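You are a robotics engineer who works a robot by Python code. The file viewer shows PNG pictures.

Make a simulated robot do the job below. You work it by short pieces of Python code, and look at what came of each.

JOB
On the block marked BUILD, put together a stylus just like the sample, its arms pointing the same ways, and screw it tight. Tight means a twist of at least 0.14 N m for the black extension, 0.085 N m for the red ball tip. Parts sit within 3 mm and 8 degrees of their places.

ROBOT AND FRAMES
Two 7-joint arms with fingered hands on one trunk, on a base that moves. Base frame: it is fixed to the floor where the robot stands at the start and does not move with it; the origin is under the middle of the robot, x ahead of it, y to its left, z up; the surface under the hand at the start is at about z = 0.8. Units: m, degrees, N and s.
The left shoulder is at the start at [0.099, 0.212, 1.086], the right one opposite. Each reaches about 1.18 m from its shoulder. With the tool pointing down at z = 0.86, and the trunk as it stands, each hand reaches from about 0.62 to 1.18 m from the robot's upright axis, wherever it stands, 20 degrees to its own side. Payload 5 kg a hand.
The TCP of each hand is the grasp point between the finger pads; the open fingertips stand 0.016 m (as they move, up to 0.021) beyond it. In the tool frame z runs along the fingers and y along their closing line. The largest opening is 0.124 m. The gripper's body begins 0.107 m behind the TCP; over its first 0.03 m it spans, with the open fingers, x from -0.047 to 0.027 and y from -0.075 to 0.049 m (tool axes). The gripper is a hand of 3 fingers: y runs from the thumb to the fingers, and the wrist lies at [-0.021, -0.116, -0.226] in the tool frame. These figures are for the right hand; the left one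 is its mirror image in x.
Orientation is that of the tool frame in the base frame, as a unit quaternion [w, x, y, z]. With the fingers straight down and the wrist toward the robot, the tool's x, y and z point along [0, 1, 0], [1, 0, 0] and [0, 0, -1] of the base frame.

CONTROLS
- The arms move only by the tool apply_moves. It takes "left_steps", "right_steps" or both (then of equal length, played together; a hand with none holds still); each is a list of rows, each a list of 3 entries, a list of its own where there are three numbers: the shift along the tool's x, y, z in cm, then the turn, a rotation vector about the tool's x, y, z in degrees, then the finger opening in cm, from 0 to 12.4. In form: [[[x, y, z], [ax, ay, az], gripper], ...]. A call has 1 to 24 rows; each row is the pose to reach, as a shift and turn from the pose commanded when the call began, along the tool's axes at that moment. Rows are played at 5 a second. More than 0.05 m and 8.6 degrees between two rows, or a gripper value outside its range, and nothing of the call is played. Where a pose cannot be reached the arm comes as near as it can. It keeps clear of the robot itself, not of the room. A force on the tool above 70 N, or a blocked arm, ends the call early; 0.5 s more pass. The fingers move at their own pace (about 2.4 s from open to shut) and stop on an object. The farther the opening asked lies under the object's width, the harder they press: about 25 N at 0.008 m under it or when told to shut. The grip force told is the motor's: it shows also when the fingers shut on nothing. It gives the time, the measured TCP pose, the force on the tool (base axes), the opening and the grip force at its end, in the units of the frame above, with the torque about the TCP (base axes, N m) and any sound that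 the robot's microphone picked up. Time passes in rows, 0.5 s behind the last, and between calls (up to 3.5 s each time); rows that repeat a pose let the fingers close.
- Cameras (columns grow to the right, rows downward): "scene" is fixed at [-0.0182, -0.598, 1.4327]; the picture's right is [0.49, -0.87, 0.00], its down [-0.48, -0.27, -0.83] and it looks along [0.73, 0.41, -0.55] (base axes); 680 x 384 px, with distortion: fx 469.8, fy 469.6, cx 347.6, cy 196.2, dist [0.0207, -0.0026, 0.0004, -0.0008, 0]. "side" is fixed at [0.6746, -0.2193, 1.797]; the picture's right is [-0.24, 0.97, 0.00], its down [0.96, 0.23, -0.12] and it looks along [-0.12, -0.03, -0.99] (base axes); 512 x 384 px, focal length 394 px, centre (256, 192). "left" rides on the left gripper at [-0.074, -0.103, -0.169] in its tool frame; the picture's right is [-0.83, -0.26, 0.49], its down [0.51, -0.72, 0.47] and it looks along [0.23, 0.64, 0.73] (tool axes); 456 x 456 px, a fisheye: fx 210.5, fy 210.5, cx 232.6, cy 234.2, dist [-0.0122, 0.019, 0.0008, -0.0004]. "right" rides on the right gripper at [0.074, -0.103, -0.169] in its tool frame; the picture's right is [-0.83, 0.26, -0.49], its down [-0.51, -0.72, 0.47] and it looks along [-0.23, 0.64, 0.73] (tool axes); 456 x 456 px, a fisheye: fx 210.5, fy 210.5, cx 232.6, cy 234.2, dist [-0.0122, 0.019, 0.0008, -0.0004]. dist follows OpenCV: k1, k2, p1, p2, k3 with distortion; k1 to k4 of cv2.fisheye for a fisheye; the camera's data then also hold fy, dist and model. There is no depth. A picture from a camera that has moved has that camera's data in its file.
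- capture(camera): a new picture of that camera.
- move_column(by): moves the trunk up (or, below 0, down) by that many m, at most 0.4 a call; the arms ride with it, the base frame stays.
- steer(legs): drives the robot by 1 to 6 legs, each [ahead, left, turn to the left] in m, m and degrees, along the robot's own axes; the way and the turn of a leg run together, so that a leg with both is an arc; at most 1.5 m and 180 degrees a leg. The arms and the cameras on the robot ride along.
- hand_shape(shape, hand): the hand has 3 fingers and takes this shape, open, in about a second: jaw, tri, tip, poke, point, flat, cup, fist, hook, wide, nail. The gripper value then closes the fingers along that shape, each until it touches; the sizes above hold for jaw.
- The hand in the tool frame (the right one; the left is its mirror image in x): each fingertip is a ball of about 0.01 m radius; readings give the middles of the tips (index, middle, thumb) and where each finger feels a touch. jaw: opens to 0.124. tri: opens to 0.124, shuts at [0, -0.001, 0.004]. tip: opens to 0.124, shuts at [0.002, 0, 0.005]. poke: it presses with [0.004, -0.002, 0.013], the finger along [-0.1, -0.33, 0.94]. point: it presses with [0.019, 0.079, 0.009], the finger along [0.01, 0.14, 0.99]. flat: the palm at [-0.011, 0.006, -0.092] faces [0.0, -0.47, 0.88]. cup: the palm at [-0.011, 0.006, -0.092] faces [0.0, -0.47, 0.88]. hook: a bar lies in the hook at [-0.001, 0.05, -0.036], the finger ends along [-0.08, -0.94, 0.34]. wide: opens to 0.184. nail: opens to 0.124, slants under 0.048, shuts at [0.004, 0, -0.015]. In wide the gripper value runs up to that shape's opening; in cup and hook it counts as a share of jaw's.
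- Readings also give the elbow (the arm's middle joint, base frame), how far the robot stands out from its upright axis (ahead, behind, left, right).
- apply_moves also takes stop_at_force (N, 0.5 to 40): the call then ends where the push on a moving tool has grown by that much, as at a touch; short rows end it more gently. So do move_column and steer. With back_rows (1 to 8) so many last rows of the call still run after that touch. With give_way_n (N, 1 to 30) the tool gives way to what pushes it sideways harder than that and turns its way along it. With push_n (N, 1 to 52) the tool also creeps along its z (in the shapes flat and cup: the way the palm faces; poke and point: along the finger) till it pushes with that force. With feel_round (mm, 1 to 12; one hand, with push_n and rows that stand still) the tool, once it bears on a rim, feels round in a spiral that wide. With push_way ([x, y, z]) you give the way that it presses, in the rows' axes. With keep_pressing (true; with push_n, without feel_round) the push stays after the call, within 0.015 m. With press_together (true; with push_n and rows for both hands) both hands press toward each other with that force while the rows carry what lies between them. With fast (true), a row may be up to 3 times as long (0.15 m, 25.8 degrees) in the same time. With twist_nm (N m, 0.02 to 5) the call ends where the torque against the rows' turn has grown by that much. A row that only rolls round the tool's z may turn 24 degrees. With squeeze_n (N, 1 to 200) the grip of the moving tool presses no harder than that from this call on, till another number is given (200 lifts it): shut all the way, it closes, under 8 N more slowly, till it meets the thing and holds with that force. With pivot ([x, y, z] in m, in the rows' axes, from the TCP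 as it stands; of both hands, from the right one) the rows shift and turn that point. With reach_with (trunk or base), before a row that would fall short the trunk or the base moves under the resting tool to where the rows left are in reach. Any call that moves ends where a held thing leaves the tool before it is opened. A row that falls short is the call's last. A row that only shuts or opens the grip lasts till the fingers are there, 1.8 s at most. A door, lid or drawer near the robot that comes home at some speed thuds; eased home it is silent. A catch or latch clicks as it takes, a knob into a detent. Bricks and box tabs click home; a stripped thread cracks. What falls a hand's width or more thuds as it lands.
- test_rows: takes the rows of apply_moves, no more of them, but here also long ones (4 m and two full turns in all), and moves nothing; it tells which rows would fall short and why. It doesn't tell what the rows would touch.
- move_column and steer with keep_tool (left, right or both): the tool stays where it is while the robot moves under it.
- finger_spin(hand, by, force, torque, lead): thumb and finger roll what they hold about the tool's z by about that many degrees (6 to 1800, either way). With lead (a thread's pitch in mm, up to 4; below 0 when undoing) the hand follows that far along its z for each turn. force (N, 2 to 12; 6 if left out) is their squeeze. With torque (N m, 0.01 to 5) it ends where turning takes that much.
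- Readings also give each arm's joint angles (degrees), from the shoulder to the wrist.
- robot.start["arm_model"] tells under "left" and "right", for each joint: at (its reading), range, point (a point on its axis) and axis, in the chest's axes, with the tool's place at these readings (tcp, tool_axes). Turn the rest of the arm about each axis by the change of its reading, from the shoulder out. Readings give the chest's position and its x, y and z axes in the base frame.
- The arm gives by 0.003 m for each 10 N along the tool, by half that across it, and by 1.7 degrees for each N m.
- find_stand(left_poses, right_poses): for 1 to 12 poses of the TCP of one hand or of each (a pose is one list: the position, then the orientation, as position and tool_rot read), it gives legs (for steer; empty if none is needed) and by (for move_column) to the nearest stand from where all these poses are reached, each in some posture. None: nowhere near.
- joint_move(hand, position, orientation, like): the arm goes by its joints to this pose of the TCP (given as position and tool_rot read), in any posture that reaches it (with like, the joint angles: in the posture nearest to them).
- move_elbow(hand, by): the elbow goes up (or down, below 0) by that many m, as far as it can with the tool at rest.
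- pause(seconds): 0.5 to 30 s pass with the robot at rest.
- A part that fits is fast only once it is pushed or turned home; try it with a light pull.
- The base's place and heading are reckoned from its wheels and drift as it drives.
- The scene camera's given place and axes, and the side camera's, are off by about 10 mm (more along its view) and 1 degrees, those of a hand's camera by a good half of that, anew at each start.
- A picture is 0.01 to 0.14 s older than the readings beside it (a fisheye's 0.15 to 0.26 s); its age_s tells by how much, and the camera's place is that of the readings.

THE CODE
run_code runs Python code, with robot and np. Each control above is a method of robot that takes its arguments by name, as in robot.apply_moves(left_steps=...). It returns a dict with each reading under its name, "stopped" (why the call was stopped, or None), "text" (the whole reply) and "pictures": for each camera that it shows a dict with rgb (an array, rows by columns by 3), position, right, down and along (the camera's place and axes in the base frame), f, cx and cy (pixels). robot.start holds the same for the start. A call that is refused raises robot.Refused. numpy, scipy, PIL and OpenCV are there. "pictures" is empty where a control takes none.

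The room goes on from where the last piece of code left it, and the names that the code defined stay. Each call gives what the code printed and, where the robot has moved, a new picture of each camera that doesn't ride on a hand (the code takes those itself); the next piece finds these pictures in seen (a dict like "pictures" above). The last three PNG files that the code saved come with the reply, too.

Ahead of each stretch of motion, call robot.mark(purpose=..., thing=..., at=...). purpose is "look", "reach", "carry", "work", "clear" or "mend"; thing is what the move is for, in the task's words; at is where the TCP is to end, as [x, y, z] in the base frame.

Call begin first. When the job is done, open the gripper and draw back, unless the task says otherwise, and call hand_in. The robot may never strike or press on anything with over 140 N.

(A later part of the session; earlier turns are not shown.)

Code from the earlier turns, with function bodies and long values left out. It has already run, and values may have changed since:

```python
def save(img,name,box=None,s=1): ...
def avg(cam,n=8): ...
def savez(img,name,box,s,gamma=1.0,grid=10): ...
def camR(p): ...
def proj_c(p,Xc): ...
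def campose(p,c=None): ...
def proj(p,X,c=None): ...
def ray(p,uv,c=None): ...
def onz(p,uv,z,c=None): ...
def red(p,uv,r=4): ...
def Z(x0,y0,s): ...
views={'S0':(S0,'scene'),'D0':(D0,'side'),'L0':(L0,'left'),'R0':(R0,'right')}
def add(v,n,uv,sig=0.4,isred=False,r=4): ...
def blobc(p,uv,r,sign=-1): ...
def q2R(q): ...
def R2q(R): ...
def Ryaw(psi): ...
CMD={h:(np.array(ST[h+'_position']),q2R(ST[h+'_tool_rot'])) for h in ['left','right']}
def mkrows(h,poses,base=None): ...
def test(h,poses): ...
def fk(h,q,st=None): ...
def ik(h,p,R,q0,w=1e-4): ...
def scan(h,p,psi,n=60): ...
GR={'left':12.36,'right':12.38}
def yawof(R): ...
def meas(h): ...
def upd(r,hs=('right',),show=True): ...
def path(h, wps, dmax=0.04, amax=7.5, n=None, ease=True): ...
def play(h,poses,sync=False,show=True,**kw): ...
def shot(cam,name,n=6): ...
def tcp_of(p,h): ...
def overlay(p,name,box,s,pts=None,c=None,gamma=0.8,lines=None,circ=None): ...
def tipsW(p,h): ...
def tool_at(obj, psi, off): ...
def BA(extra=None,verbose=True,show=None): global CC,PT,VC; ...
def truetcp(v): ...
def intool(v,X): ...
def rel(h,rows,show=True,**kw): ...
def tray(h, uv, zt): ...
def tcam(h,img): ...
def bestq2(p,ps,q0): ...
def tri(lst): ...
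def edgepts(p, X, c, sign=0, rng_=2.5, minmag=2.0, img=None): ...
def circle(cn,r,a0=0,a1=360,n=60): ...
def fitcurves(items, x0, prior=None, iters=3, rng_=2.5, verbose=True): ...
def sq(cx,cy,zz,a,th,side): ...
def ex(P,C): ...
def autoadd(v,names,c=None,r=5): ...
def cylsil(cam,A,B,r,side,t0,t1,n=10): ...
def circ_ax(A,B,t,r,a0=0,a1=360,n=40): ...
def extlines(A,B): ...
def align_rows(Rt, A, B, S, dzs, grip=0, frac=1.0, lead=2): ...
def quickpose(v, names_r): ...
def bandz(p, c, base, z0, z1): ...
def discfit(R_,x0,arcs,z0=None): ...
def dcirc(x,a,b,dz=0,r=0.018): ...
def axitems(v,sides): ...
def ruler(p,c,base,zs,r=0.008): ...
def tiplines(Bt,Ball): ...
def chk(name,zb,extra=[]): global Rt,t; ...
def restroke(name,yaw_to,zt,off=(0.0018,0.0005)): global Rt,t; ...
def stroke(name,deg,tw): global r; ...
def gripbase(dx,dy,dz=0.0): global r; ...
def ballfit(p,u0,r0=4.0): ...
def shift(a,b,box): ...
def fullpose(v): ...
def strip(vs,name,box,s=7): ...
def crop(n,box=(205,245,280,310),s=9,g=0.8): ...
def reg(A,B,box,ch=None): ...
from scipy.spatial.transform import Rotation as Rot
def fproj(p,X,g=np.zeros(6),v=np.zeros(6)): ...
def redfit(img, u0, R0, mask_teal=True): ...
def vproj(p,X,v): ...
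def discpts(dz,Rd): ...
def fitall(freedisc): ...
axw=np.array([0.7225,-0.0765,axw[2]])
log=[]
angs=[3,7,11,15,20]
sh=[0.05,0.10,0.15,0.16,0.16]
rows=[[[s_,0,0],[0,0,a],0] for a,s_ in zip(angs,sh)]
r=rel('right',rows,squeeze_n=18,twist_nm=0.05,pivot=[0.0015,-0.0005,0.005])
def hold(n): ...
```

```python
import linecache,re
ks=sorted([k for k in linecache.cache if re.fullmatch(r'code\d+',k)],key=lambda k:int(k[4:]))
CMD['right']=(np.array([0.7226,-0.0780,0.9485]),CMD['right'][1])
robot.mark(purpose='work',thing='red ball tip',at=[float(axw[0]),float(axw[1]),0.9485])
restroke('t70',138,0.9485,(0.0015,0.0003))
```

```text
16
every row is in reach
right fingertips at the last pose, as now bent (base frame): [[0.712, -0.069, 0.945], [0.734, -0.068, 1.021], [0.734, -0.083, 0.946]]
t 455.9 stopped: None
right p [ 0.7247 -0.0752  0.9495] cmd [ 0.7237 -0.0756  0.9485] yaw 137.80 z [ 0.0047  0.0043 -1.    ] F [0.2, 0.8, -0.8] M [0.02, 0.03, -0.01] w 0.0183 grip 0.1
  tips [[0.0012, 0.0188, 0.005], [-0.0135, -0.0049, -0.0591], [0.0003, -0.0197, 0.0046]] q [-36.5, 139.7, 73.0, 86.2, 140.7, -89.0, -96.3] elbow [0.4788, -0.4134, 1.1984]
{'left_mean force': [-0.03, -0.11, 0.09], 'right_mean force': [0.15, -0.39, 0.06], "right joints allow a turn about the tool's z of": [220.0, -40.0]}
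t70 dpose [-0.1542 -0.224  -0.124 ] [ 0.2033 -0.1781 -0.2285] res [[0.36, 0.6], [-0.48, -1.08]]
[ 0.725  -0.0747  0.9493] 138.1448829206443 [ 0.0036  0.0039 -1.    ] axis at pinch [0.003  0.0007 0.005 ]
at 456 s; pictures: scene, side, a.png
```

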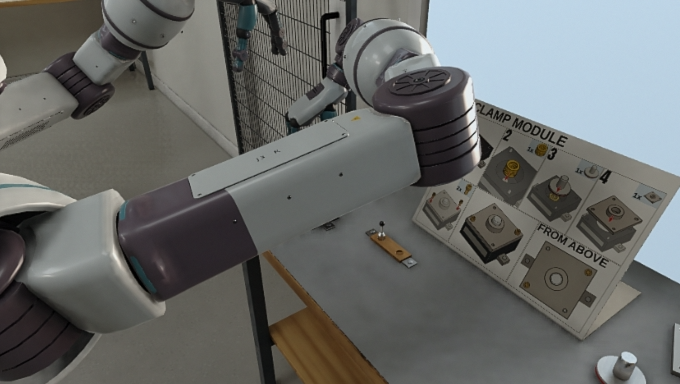

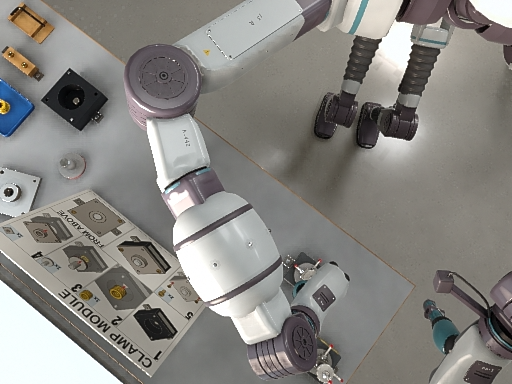

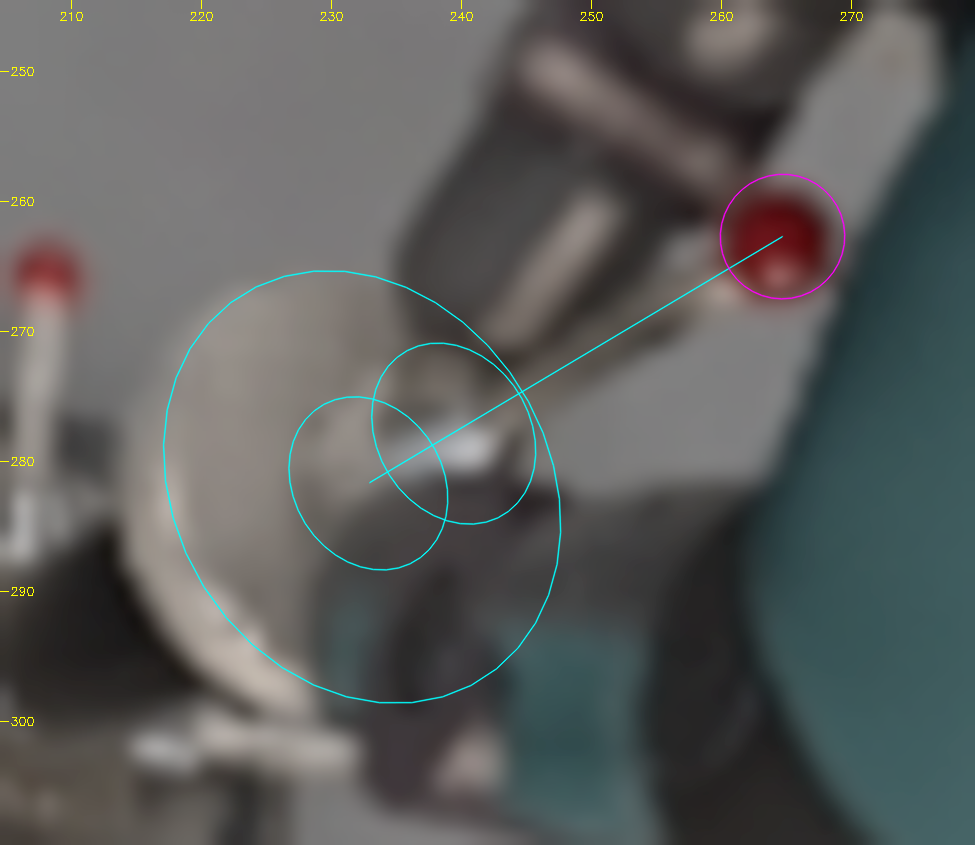

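```python
d=[0.17,0.04,0.07]
rows=[[d,[0,0,0],1.9]]*2+[[d,[0,0,0],0]]*4
r=rel('right',rows,squeeze_n=20)
def state(r):
    R=Rot.from_quat(np.roll(r['right_tool_rot'],-1)).as_matrix()
    F=R.T@np.array(r.get('right_mean force') or r['right_ft_force'])
    tp=r['right_fingertips']; tc=r.get('right_touch')
    print('yaw %.0f Ftool'%yawof(R),np.round(F,1),'Mz',r['right_moment'][2],'centres',tp[0],tp[2],'touch',tc,'grip',r['right_finger_force'])
state(r)
```

```text
t 458.4 stopped: None
right p [ 0.7224 -0.0765  0.9496] cmd [ 0.7223 -0.0766  0.9478] yaw 137.80 z [ 0.0002  0.0045 -1.    ] F [-1.2, -1.4, 0.0] M [0.02, 0.03, 0.01] w 0.0056 grip 9.1
  tips [[0.0025, 0.0127, 0.0063], [-0.0129, -0.003, -0.0708], [-0.0001, -0.016, 0.004]] q [-36.5, 139.5, 72.9, 86.6, 140.7, -88.9, -96.3] elbow [0.4752, -0.4174, 1.1987]
{'left_mean force': [0.06, 0.03, -0.15], 'right_mean force': [-0.31, -0.86, 0.16], 'right_touch': [[0.0014, 0.0081, 0.0073], None, [-0.0004, -0.0077, 0.0043]], "right joints allow a turn about the tool's z of": [220.0, -40.0]}
yaw 138 Ftool [ 0.8 -0.3 -0.2] Mz 0.01 centres [0.0025, 0.0127, 0.0063] [-0.0001, -0.016, 0.004] touch [[0.0014, 0.0081, 0.0073], None, [-0.0004, -0.0077, 0.0043]] grip 9.1
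at 458 s; pictures: scene, side
```

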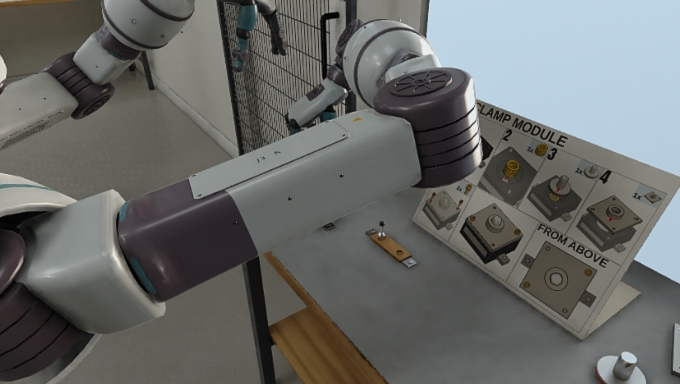

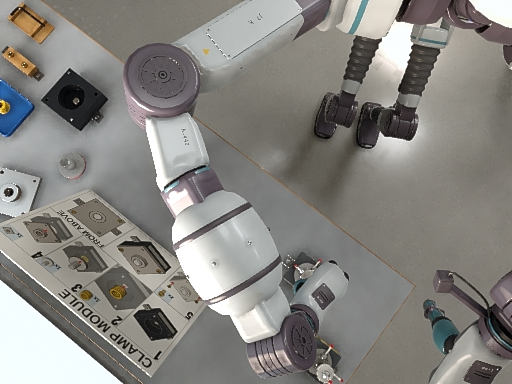

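```python
def step(angs,dx=0.0,dy=0.0,dz=0.0,piv=(0.0003,0.0,0.005),**kw):
    n=len(angs); A=angs[-1]
    rows=[[[dx*a/A,dy*a/A,dz*a/A],[0,0,float(a)],0] for a in angs]; rows+= [rows[-1]]*2
    p0_,R0_=CMD['right']
    r=rel('right',rows,pivot=list(piv),show=False,**kw)
    R1_=R0_@Rot.from_rotvec([0,0,np.radians(A)]).as_matrix()
    CMD['right']=(p0_+R0_@(np.array(piv)+np.array([dx,dy,dz])/100)-R1_@np.array(piv),R1_)
    if r['stopped']: CMD['right']=meas('right')
    print('stopped',r['stopped'],r['right_position'],{k:r[k] for k in r if 'sound' in k or 'hear' in k}); state(r)
    return r
r=step([3,8,14,20,26],dz=-0.03,twist_nm=0.16,squeeze_n=20)
```

```text
stopped None [0.7225, -0.0763, 0.9493] {}
yaw 112 Ftool [ 0.8 -1.1 -0.1] Mz 0.09 centres [0.0028, 0.0122, 0.0054] [-0.0021, -0.0152, 0.0042] touch [[0.0002, 0.0059, 0.0038], None, [0.0, -0.0082, 0.0049]] grip 20.3
at 460 s; pictures: scene, side
```

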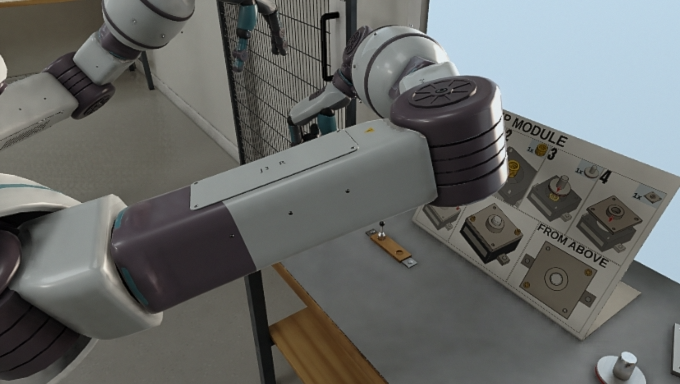

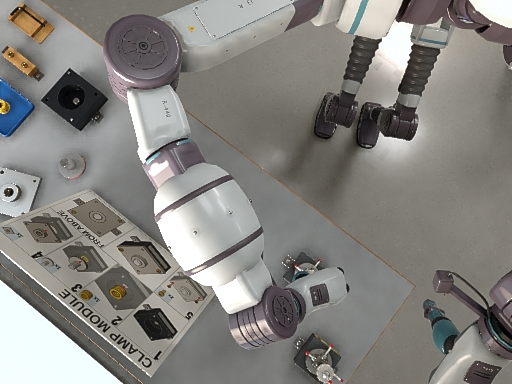

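```python
r=step([3,7.5,12],twist_nm=0.07)
hold(5)
```

```text
stopped None [0.7223, -0.0766, 0.9479] {}
yaw 100 Ftool [ 2.3 -2.4 -0.1] Mz 0.05 centres [0.0051, 0.0107, 0.005] [0.0006, -0.0148, 0.0028] touch [[0.0033, 0.0064, 0.0059], None, [0.0012, -0.0067, 0.0023]] grip 20.1
461.9 [0.06, -0.02, 0.02] [-1.62, -3.11, 0.03] [0.0051, 0.0107, 0.005] [0.0006, -0.0148, 0.0028] [[0.0028, 0.0061, 0.0046], None, [0.001, -0.0067, 0.0026]] 20.1
462.4 [0.03, 0.01, 0.03] [-1.61, -3.57, -0.12] [0.0051, 0.0107, 0.005] [0.0006, -0.0148, 0.0028] [[0.0029, 0.0061, 0.0049], None, [0.001, -0.0066, 0.0025]] 20.1
462.9 [0.04, 0.02, 0.03] [-1.5, -3.52, -0.25] [0.0051, 0.0107, 0.005] [0.0006, -0.0148, 0.0028] [[0.0033, 0.0061, 0.0043], None, [0.0007, -0.0071, 0.0027]] 20.5
463.4 [0.05, 0.01, 0.04] [-1.67, -3.23, 0.24] [0.0051, 0.0107, 0.005] [0.0006, -0.0148, 0.0028] [[0.0029, 0.0054, 0.0051], None, [0.0008, -0.0066, 0.0031]] 19.7
464.0 [0.02, 0.0, 0.05] [-1.09, -3.19, -0.1] [0.0051, 0.0107, 0.005] [0.002, -0.0148, 0.0035] [[0.0029, 0.0065, 0.0039], None, [0.0015, -0.0068, 0.0028]] 20.3
mean M [0.04  0.004 0.034]
at 464 s; pictures: scene, side
```

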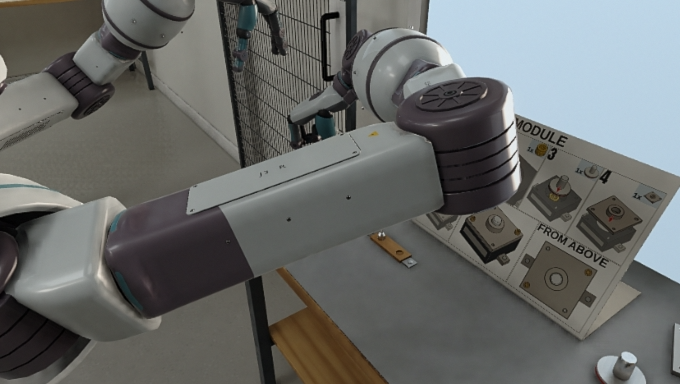

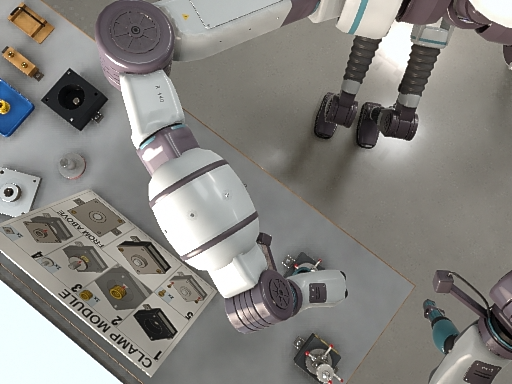

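```python
angs=[5,11,17,23]; dx=-0.32
rows=[[[dx*a/23,0,-0.03*a/23],[0,0,float(a)],0] for a in angs]
piv=np.array([0.0008,0,0.005]); p0_,R0_=CMD['right']
r=rel('right',rows,pivot=list(piv),twist_nm=0.07,show=False)
R1_=R0_@Rot.from_rotvec([0,0,np.radians(23)]).as_matrix()
CMD['right']=(p0_+R0_@(piv+np.array([dx,0,-0.03])/100)-R1_@piv,R1_)
if r['stopped']: CMD['right']=meas('right')
print('stopped',r['stopped'],r['right_position']); state(r)
print(r['text'].split('chest axes')[1][70:])
r=hold(5)
```

```text
stopped None [0.7203, -0.0718, 0.9505]
yaw 77 Ftool [13.9  4.7 -2.7] Mz -0.02 centres [0.005, 0.0071, 0.0041] [0.0101, 0.0, -0.0011] touch [[0.0009, 0.0002, 0.0055], None, [0.0043, -0.004, 0.0061]] grip 0.0
 0.8107]]
465.7 [0.03, 0.09, -0.06] [-10.39, 7.23, 4.47] [0.0022, 0.0089, 0.0048] [0.012, 0.0012, 0.0001] [None, None, [0.0005, -0.0063, -0.0282]] 19.9
466.2 [0.07, 0.07, -0.03] [-7.21, 5.91, 3.2] [0.0034, 0.0083, 0.0052] [0.0122, 0.002, -0.0001] [None, None, [-0.0001, -0.0064, -0.0268]] 20.1
466.7 [0.08, 0.01, 0.01] [-8.38, 6.93, 2.68] [0.0034, 0.0083, 0.0052] [0.0122, 0.002, -0.0001] [None, None, [0.0004, -0.0059, -0.0272]] 20.4
467.2 [0.06, 0.05, -0.03] [-8.35, 6.97, 2.49] [0.0034, 0.0083, 0.0052] [0.0122, 0.002, -0.0001] [None, None, [0.0001, -0.0061, -0.0277]] 19.6
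467.8 [0.09, 0.03, 0.0] [-8.92, 7.23, 2.5] [0.0034, 0.0083, 0.0052] [0.0122, 0.002, -0.0001] [None, None, [0.0008, -0.0056, -0.0264]] 19.8
mean M [ 0.066  0.05  -0.022]
at 468 s; pictures: scene, side
```

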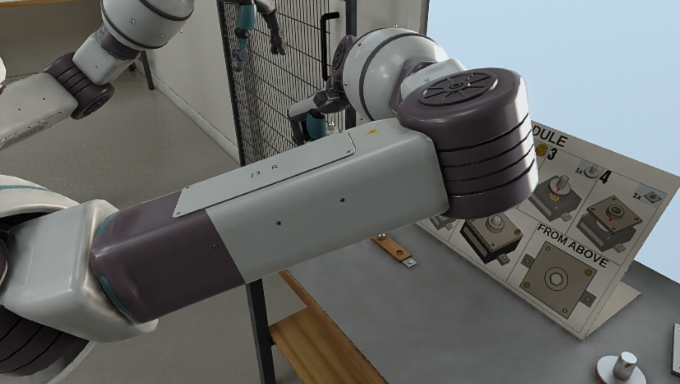

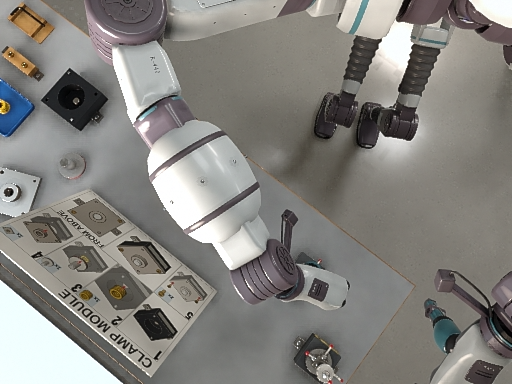

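```python
robot.mark(purpose='mend',thing='red ball tip',at=[float(axw[0]),float(axw[1]),0.965])
pc,Rc=CMD['right']; pm=meas('right')[0]; psi=yawof(Rc); print(pc,pm,psi)
give=0.35*pc+0.65*pm
g=tool_at([axw[0],axw[1],0.966],90,[0.005,0,0])
P_=[(give,Rc,2.8),(give,Rc,2.8),(give+[0,0,0.002],Rc,3.2),
    (0.5*(give+np.array([g[0],g[1],0.966])),Ryaw(psi+4),4.0),(np.array([g[0],g[1],0.965]),Ryaw(psi+9),4.6),(np.array([g[0],g[1],0.967]),Ryaw(90),5.0)]
t_=test('right',P_)
if 'every row is in reach' in t_['text']:
    r=play('right',P_)
    shot('right','t71',8); print(quickpose('t71',[('b2_s',6),('b2_m',6)])[0], intool('t71',[axw[0],axw[1],0.984]))
    savez(views['t71'][0]['rgb'],'a.png',(150,200,310,360),6,0.8)
```

```text
[ 0.7255 -0.0765  0.9484] [ 0.722  -0.0728  0.9518] 76.99999999999999
every row is in reach
right fingertips at the last pose, as now bent (base frame): [[0.723, -0.068, 0.963], [0.74, -0.079, 1.039], [0.715, -0.074, 0.969]]
t 469.6 stopped: None
right p [ 0.7276 -0.0753  0.9675] cmd [ 0.7275 -0.0765  0.967 ] yaw 90.23 z [-0.004  0.006 -1.   ] F [0.0, 0.5, -0.5] M [0.0, 0.02, 0.01] w 0.046 grip 0.1
  tips [[0.0014, 0.0329, 0.0054], [-0.0131, -0.0042, -0.0611], [-0.0012, -0.0351, 0.0029]] q [-27.9, 129.8, 66.3, 99.1, 135.8, -60.2, -54.9] elbow [0.4105, -0.4809, 1.2231]
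{"right joints allow a turn about the tool's z of": [170.0, -80.0]}
t71 dpose [ 0.2045  0.7263 -0.4445] [-0.0967 -0.092  -0.2837] res [[0.72, 0.09], [-0.85, -0.04]]
[ 0.7276 -0.0762  0.9679] [ 0.0051 -0.0002 -0.0161]
at 470 s; pictures: scene, side, a.png
```

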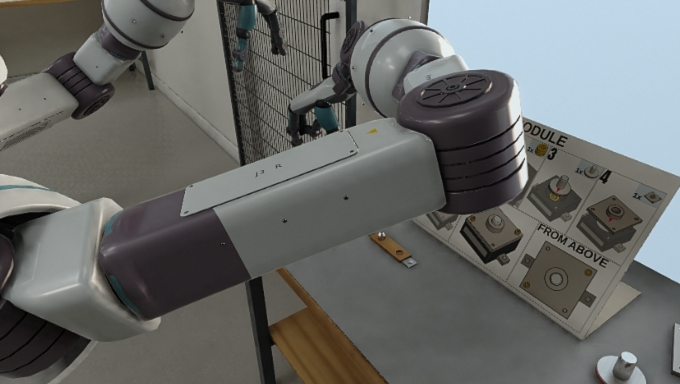

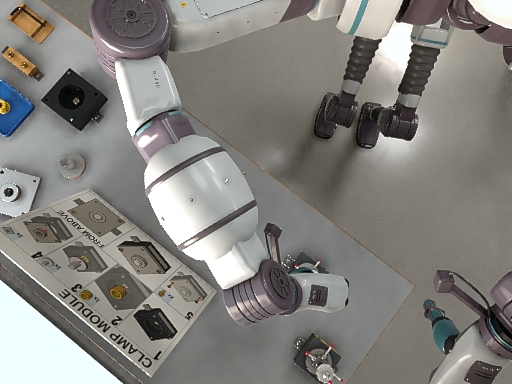

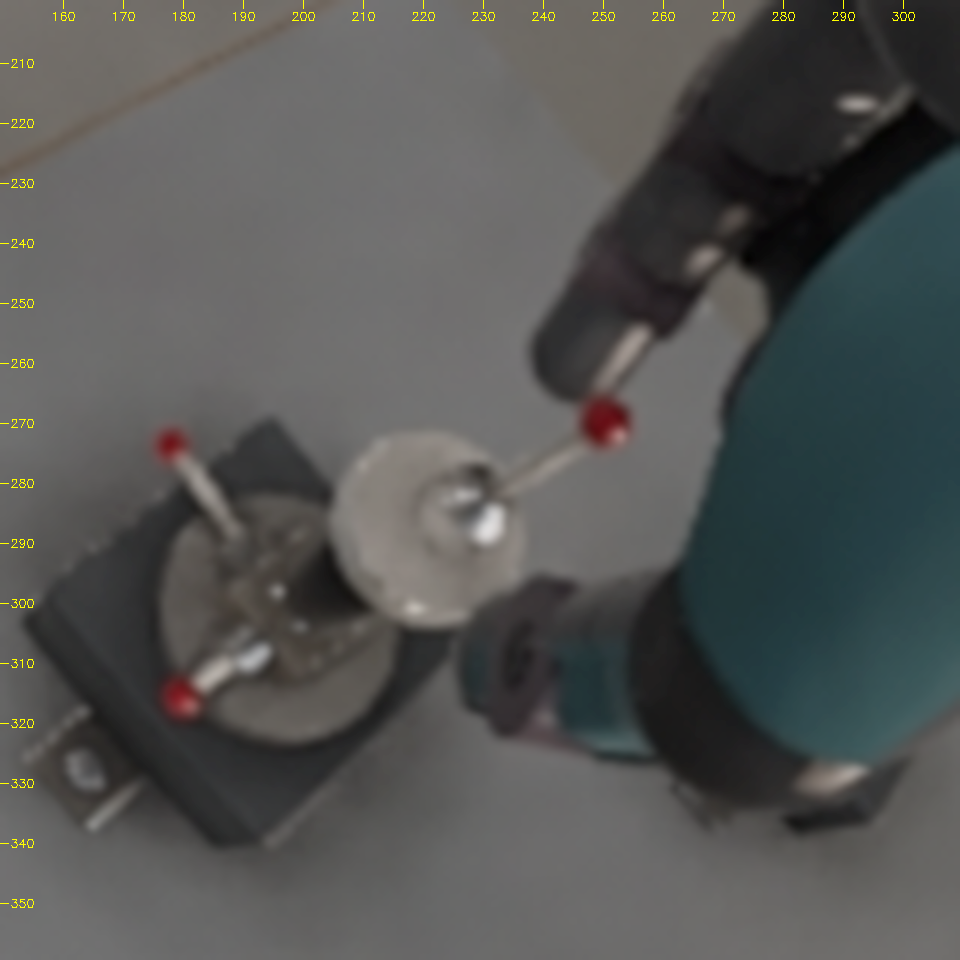

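```python
p=shot('right','t71b',24)
quickpose('t71b',[('b2_s',6),('b2_m',6)])
def circle_w(z,r_):
    a=np.radians(np.arange(0,361,10)); return np.c_[axw[0]+r_*np.cos(a),axw[1]+r_*np.sin(a),np.full(len(a),z)]
savez(p['rgb'],'a.png',(202,262,256,310),18,0.9)
overlay(p,'b.png',(202,262,256,310),18,[np.array([axw[0],axw[1],0.984])],VC['t71b'],gamma=0.9,lines=[circle_w(0.9305,0.007),circle_w(0.9438,0.007),circle_w(0.9305,0.018),circle_w(0.9235,0.018)])
```

```text
t71b dpose [ 0.1999  0.7282 -0.4281] [-0.0967 -0.0921 -0.2839] res [[0.72, 0.08], [-0.85, -0.04]]
at 470 s; pictures: a.png, b.png
```

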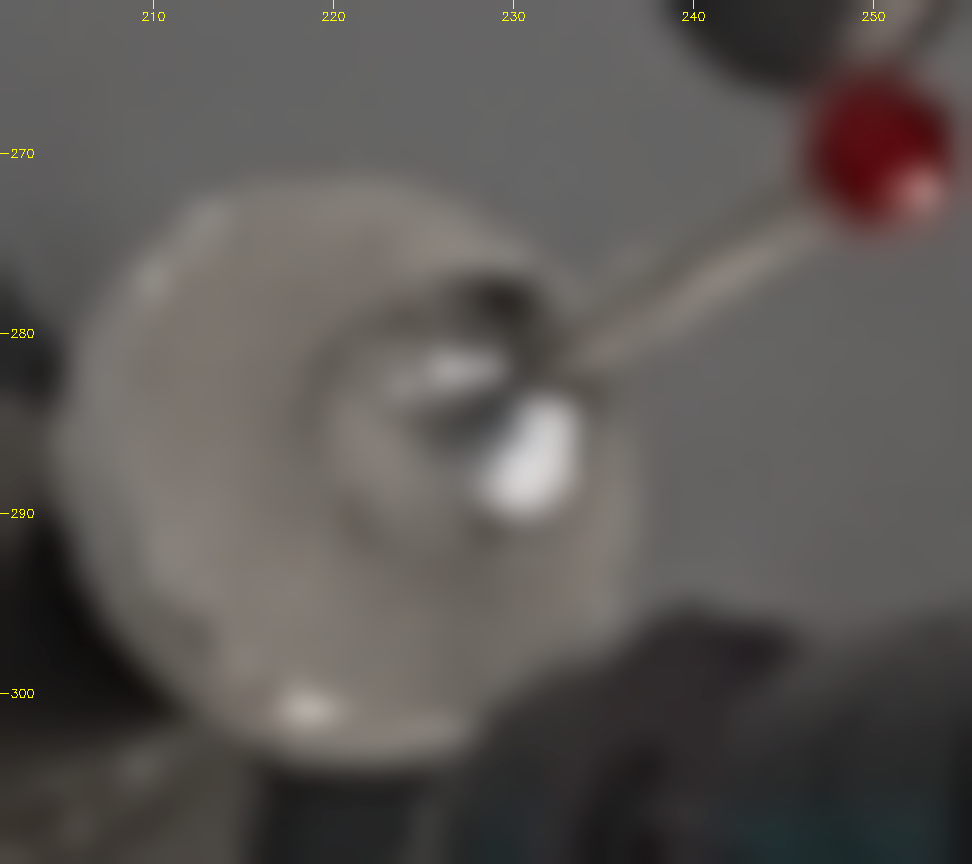

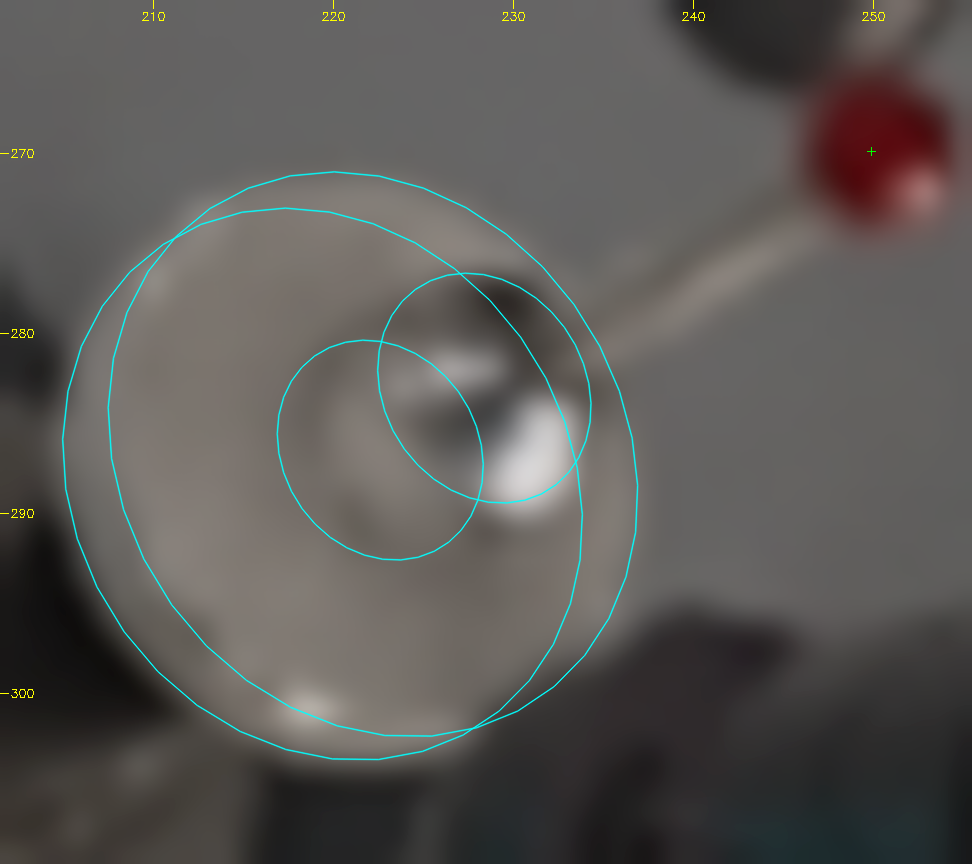

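```python
r=robot.hand_shape(shape='jaw',hand='right'); upd(r); GR['right']=12.4
robot.mark(purpose='reach',thing='red ball tip',at=[float(axw[0]),float(axw[1]),0.949])
def Rt_(psi,t=-3.5): return Ryaw(psi)@Rot.from_rotvec([np.radians(t),0,0]).as_matrix()
offJ=np.array([-0.0035,0.002,0.005])
def poseJ(psi,z,t=-3.5,ax=None):
    ax=axw if ax is None else ax
    R=Rt_(psi,t); p=np.array([ax[0],ax[1],0])-R@offJ; return np.array([p[0],p[1],z]),R
pc,Rc=CMD['right']
P_=[]
N=10
for i in range(1,N+1):
    s=i/N; e=s*s*(3-2*s)
    psi=90+(128-90)*e; p,R=poseJ(psi,0.0,-3.5*e)
    q=pc*(1-e)+p*e; q[2]=0.967+(0.9505-0.967)*e
    P_.append((q,R,float(max(3.0,12.4-1.15*i))))
P_+= [(P_[-1][0],P_[-1][1],2.8)]*2
t_=test('right',P_)
if 'every row is in reach' in t_['text']:
    r=play('right',P_)
    p=shot('right','t72',10); t,Rv=quickpose('t72',[('b2_s',6),('b2_m',6)]); print(t,'axis at grip',intool('t72',[axw[0],axw[1],t[2]-0.005]))
    pm,Rm=meas('right'); print('by encoders',Rm.T@(np.array([axw[0],axw[1],pm[2]-0.005])-pm))
    overlay(p,'a.png',(200,240,290,320),11,[np.array([axw[0],axw[1],0.984])],VC['t72'],gamma=0.8,lines=[circle_w(0.9305,0.007),circle_w(0.9438,0.007),circle_w(0.9305,0.018),circle_w(0.9235,0.018)])
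```

```text
t 470.5 stopped: None
right p [ 0.7277 -0.0755  0.9671] cmd [ 0.7275 -0.0765  0.967 ] yaw 90.23 z [-0.004  0.006 -1.   ] F [-0.1, 0.7, 0.6] M [0.01, 0.01, 0.01] w 0.1209 grip 0.1
  tips [[0.008, 0.07, 0.0045], [-0.0163, 0.0679, 0.005], [0.0, -0.0721, 0.0015]] q [-27.9, 129.8, 66.3, 99.1, 135.7, -60.2, -54.9] elbow [0.4105, -0.4809, 1.2231]
every row is in reach
right fingertips at the last pose, as now bent (base frame): [[0.671, -0.03, 0.952], [0.692, -0.017, 0.951], [0.765, -0.137, 0.945]]
t 473.4 stopped: None
right p [ 0.7197 -0.081   0.9504] cmd [ 0.7212 -0.0805  0.9505] yaw 128.07 z [-0.041   0.0514 -0.9978] F [-0.4, 0.0, -0.1] M [-0.02, 0.0, -0.01] w 0.029 grip 0.0
  tips [[0.0075, 0.0229, 0.0058], [-0.0151, 0.0233, 0.0051], [0.0003, -0.0255, 0.0023]] q [-36.6, 136.6, 72.8, 87.3, 143.9, -84.6, -90.1] elbow [0.4661, -0.4365, 1.1929]
{'left_mean force': [-0.35, -0.44, -0.31], 'right_mean force': [0.03, 0.0, 0.32], "right joints allow a turn about the tool's z of": [220.0, -50.0]}
t72 dpose [ 0.1833  0.4072 -0.3535] [ 0.0483 -0.1439 -0.2809] res [[0.53, 0.59], [-0.69, -0.62]]
[ 0.7209 -0.0812  0.9512] axis at grip [-0.0042  0.0023  0.0052]
by encoders [-0.005   0.0015  0.0051]
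at 473 s; pictures: scene, side, a.png
```

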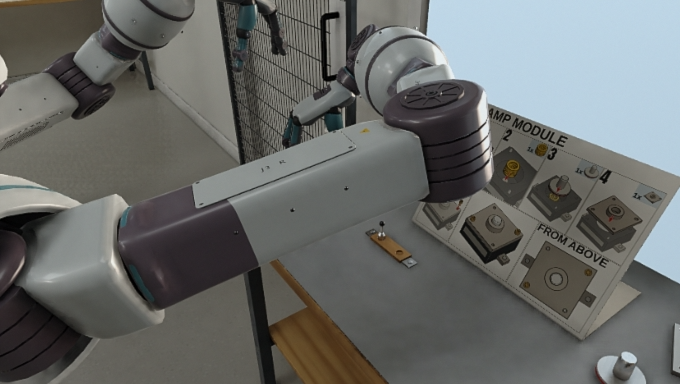

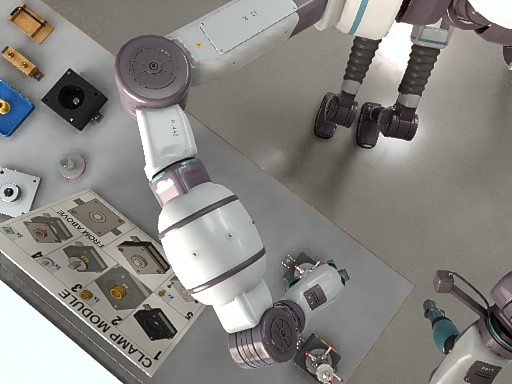

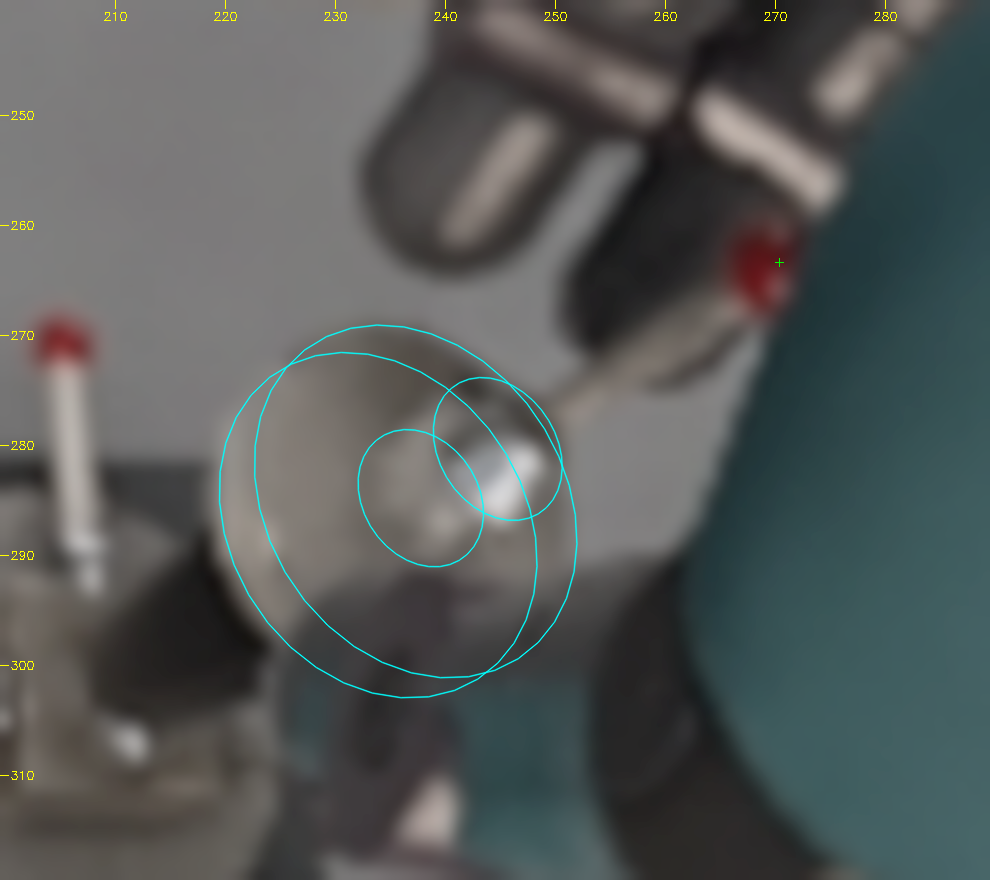

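```python
robot.mark(purpose='work',thing='red ball tip',at=[0.7212,-0.0805,0.949])
d=[0.0,0.0,0.15]
rows=[[d,[0,0,0],2.0]]+[[d,[0,0,0],0]]*4
r=rel('right',rows,squeeze_n=14)
def state3(r):
    R=Rot.from_quat(np.roll(r['right_tool_rot'],-1)).as_matrix()
    F=R.T@np.array(r.get('right_mean force') or r['right_ft_force'])
    print('yaw %.0f Ftool'%yawof(R),np.round(F,1),'Mz',r['right_moment'][2],'\n  centres',r['right_fingertips'],'\n  touch',r.get('right_touch'),'grip',r['right_finger_force'])
state3(r)
p=shot('right','t73',8); savez(p['rgb'],'a.png',(200,240,290,320),11,0.8)
```

```text
t 476.1 stopped: None
right p [ 0.7214 -0.081   0.9496] cmd [ 0.7211 -0.0804  0.949 ] yaw 128.07 z [-0.041   0.0514 -0.9978] F [-0.8, -3.2, -0.4] M [0.0, 0.0, -0.01] w 0.0034 grip 14.0
  tips [[0.0095, 0.0048, 0.003], [-0.0158, 0.0112, 0.0036], [0.0011, -0.0122, 0.0032]] q [-36.6, 136.6, 72.8, 87.3, 143.8, -84.6, -90.1] elbow [0.4611, -0.4377, 1.1906]
{'left_mean force': [-0.09, 0.05, -0.19], 'right_mean force': [-0.46, -1.94, -0.11], 'right_touch': [[0.0013, 0.0036, 0.0036], [-0.009, 0.0067, 0.0037], [-0.0023, -0.0049, 0.0039]], "right joints allow a turn about the tool's z of": [220.0, -50.0]}
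yaw 128 Ftool [ 1.6 -1.2  0. ] Mz -0.01 
  centres [[0.0095, 0.0048, 0.003], [-0.0158, 0.0112, 0.0036], [0.0011, -0.0122, 0.0032]] 
  touch [[0.0013, 0.0036, 0.0036], [-0.009, 0.0067, 0.0037], [-0.0023, -0.0049, 0.0039]] grip 14.0
at 476 s; pictures: scene, side, a.png
```

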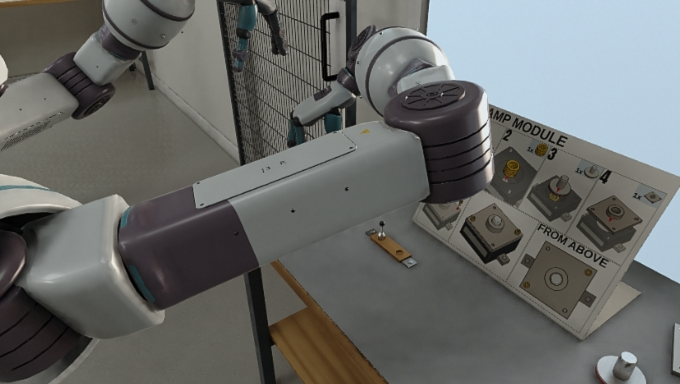

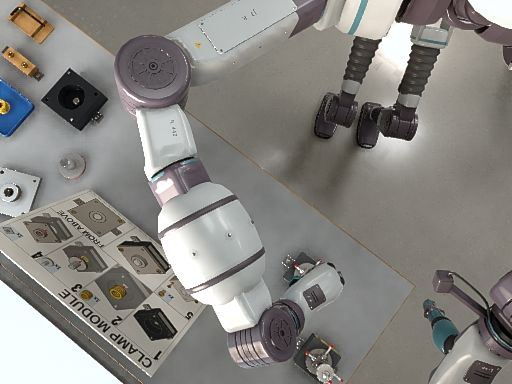

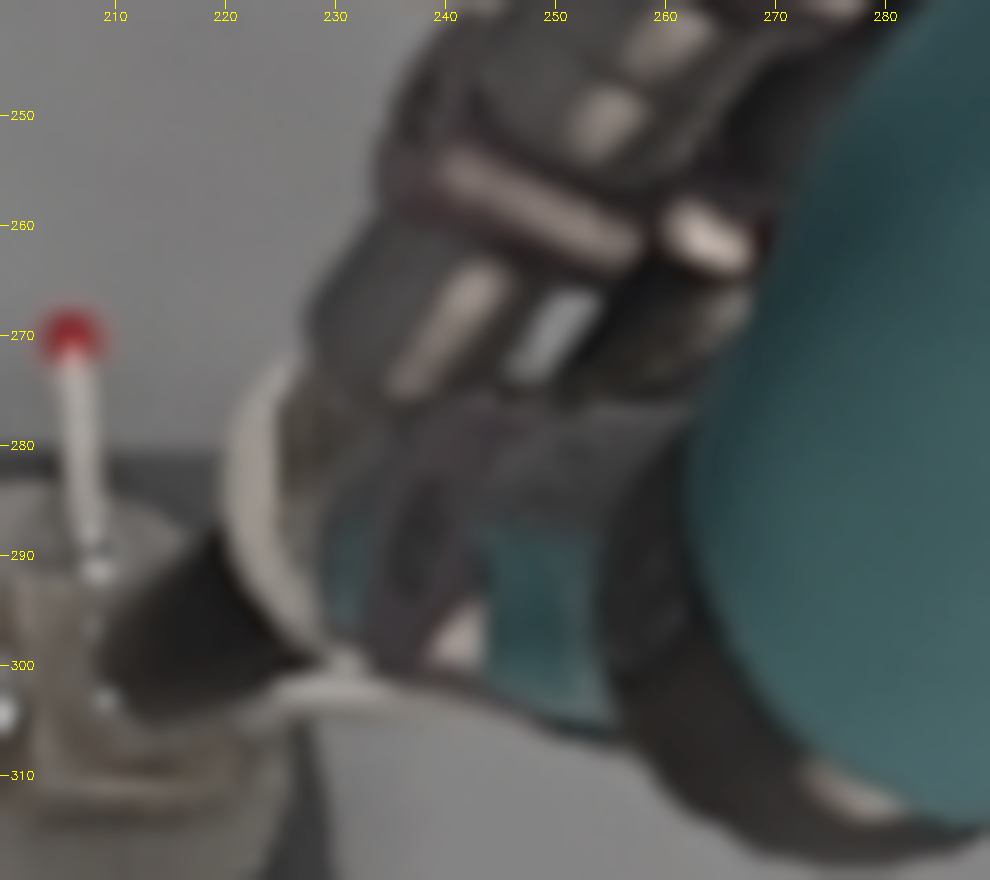

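```python
def turnV(angs,piv,**kw):
    p0_,R0_=CMD['right']; dn=R0_.T@np.array([0,0,-1.]); piv=np.array(piv)
    rows=[[[0,0,0],[float(v) for v in dn*a],0] for a in angs]
    r=rel('right',rows,pivot=[float(v) for v in piv],show=False,**kw)
    R1_=R0_@Rot.from_rotvec(dn*np.radians(angs[-1])).as_matrix()
    CMD['right']=(p0_+R0_@piv-R1_@piv,R1_)
    if r['stopped']: CMD['right']=meas('right')
    print('stopped',r['stopped'],r['right_position']); state3(r)
    print(r['text'].split('chest axes')[1].split('\n',1)[1:])
    return r
r=turnV([3,8,14,20,26,31,34],(-0.0046,0.0014,0.004),twist_nm=0.12,squeeze_n=17)
def hold3(n):
    L=[]
    for i in range(n):
        r=robot.pause(seconds=0.5); L.append(r['right_moment'])
    upd(r,show=False); print('Mz',[l[2] for l in L],'mean M',np.round(np.mean(L,0),3)); state3(r)
    return r
if np.linalg.norm(r['right_ft_force'])<10: r=hold3(4)
```

```text
stopped None [0.7183, -0.0808, 0.952]
yaw 94 Ftool [ 2.3 -7.4 -4.2] Mz 0.03 
  centres [[0.0081, -0.0007, 0.0008], [-0.0153, 0.0103, 0.0038], [0.001, -0.0095, 0.0021]] 
  touch [[0.0024, 0.0004, 0.01], [-0.0106, 0.0068, 0.0072], [-0.0021, -0.0039, 0.0051]] grip 17.2
[]
Mz [0.0, -0.01, 0.02, 0.0] mean M [-0.055  0.01   0.002]
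yaw 94 Ftool [ 3.5 -5.9 -4.5] Mz 0.0 
  centres [[0.0081, -0.0007, 0.0008], [-0.0144, 0.0099, 0.0036], [-0.0001, -0.0134, 0.0033]] 
  touch [[0.0026, -0.001, 0.0069], [-0.01, 0.005, 0.0078], None] grip 5.3
at 480 s; pictures: scene, side
```

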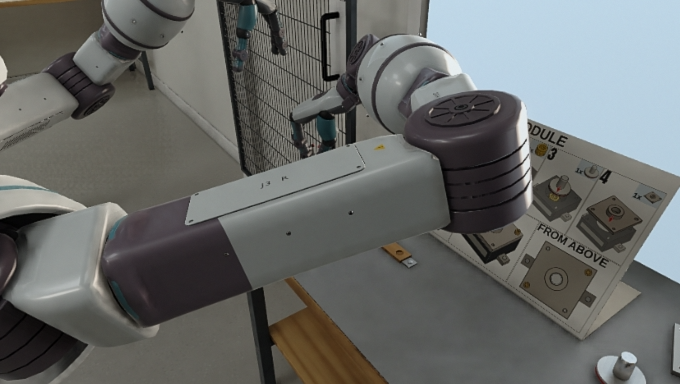

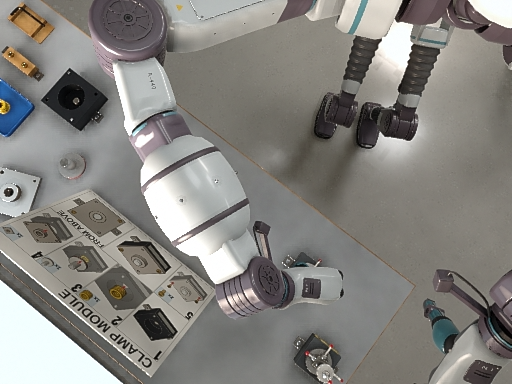

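```python
robot.mark(purpose='mend',thing='red ball tip',at=[0.720,-0.081,0.947])
p0_,R0_=CMD['right']; print(p0_,yawof(R0_))
R1=Rt_(94,-2.0); tgt=p0_+R0_@np.array([-0.0006,-0.003,0]); tgt[2]=0.951
r=play('right',[(tgt,R1,1.2),(tgt,R1,1.0),(tgt,R1,1.0),(tgt,R1,1.0)]); state3(r)
if np.linalg.norm(r['right_mean force'])<2.5:
    dn=R1.T@np.array([0,0,-1.])
    rows=[[[float(v) for v in dn*0.08*i],[0,0,0],1.0] for i in range(1,11)]
    r=rel('right',rows,stop_at_force=2.0); state3(r)
    if r['stopped']: CMD['right']=meas('right')
    p=shot('right','t74',8); savez(p['rgb'],'a.png',(200,240,290,320),11,0.8)
```

```text
[ 0.7192 -0.0782  0.949 ] 94.0
t 481.9 stopped: None
right p [ 0.7182 -0.0825  0.9536] cmd [ 0.72   -0.0812  0.951 ] yaw 94.01 z [-0.0095  0.0417 -0.9991] F [-5.0, -2.5, 0.4] M [-0.02, 0.05, -0.01] w 0.0084 grip 0.2
  tips [[0.0076, 0.0018, 0.0005], [-0.0147, 0.0141, 0.0042], [0.0, -0.0147, 0.0028]] q [-29.9, 128.7, 66.7, 99.2, 138.0, -61.1, -60.6] elbow [0.4082, -0.4834, 1.2122]
{'left_mean force': [-0.19, 0.24, 0.08], 'right_mean force': [-3.59, -2.23, 0.69], 'right_touch': [[0.0009, 0.0034, 0.0102], [-0.0107, 0.0086, 0.0079], None], "right joints allow a turn about the tool's z of": [180.0, -90.0]}
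yaw 94 Ftool [ 3.7 -1.9 -0.7] Mz -0.01 
  centres [[0.0076, 0.0018, 0.0005], [-0.0147, 0.0141, 0.0042], [0.0, -0.0147, 0.0028]] 
  touch [[0.0009, 0.0034, 0.0102], [-0.0107, 0.0086, 0.0079], None] grip 0.2
at 482 s; pictures: scene, side
```

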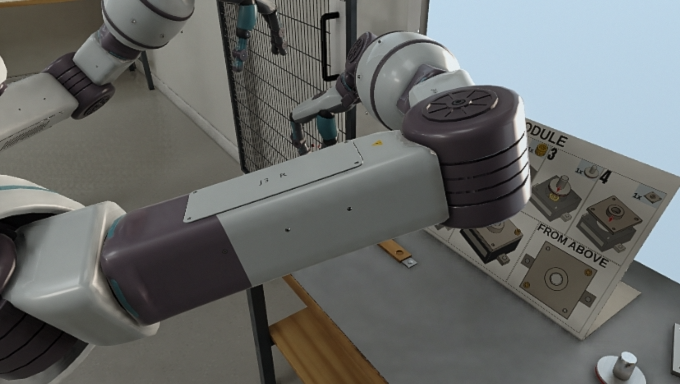

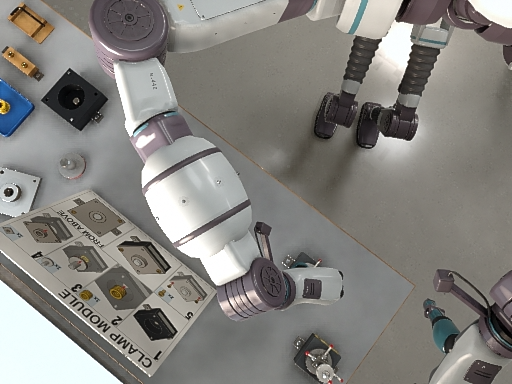

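```python
rows=[[[0.10,0.05,-0.1],[0,0,0],2.4]]*3
r=rel('right',rows); state3(r)
p=shot('right','t74',10); t,Rv=quickpose('t74',[('b2_s',6),('b2_m',6)]); print(t,'axis at grip',intool('t74',[axw[0],axw[1],t[2]-0.005]))
pm,Rm=meas('right'); print('by encoders',Rm.T@(np.array([axw[0],axw[1],pm[2]-0.005])-pm))
overlay(p,'a.png',(200,240,290,320),11,[np.array([axw[0],axw[1],0.984])],VC['t74'],gamma=0.8,lines=[circle_w(0.9305,0.007),circle_w(0.9438,0.007),circle_w(0.9305,0.018),circle_w(0.9235,0.018)])
```

```text
t 482.9 stopped: None
right p [ 0.7179 -0.0809  0.9536] cmd [ 0.719  -0.0808  0.952 ] yaw 94.01 z [-0.0075  0.0418 -0.9991] F [-0.1, 0.3, -0.4] M [0.02, 0.0, 0.01] w 0.0258 grip 0.0
  tips [[0.0089, 0.0219, 0.0044], [-0.0157, 0.0216, 0.0049], [0.0, -0.0233, 0.0031]] q [-29.8, 128.7, 66.7, 99.3, 137.9, -60.9, -60.5] elbow [0.4102, -0.4833, 1.2093]
{'left_mean force': [-0.12, -0.01, -0.06], 'right_mean force': [0.04, -0.04, 0.26], "right joints allow a turn about the tool's z of": [180.0, -90.0]}
yaw 94 Ftool [-0.  -0.  -0.3] Mz 0.01 
  centres [[0.0089, 0.0219, 0.0044], [-0.0157, 0.0216, 0.0049], [0.0, -0.0233, 0.0031]] 
  touch None grip 0.0
t74 dpose [ 0.5214 -0.2681 -0.6134] [ 0.1003 -0.0546 -0.2378] res [[0.86, 0.26], [-0.87, -0.3]]
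[ 0.719  -0.0802  0.9534] axis at grip [-0.0038  0.0032  0.0051]
by encoders [-0.0049  0.0039  0.0051]
at 483 s; pictures: scene, side, a.png
```

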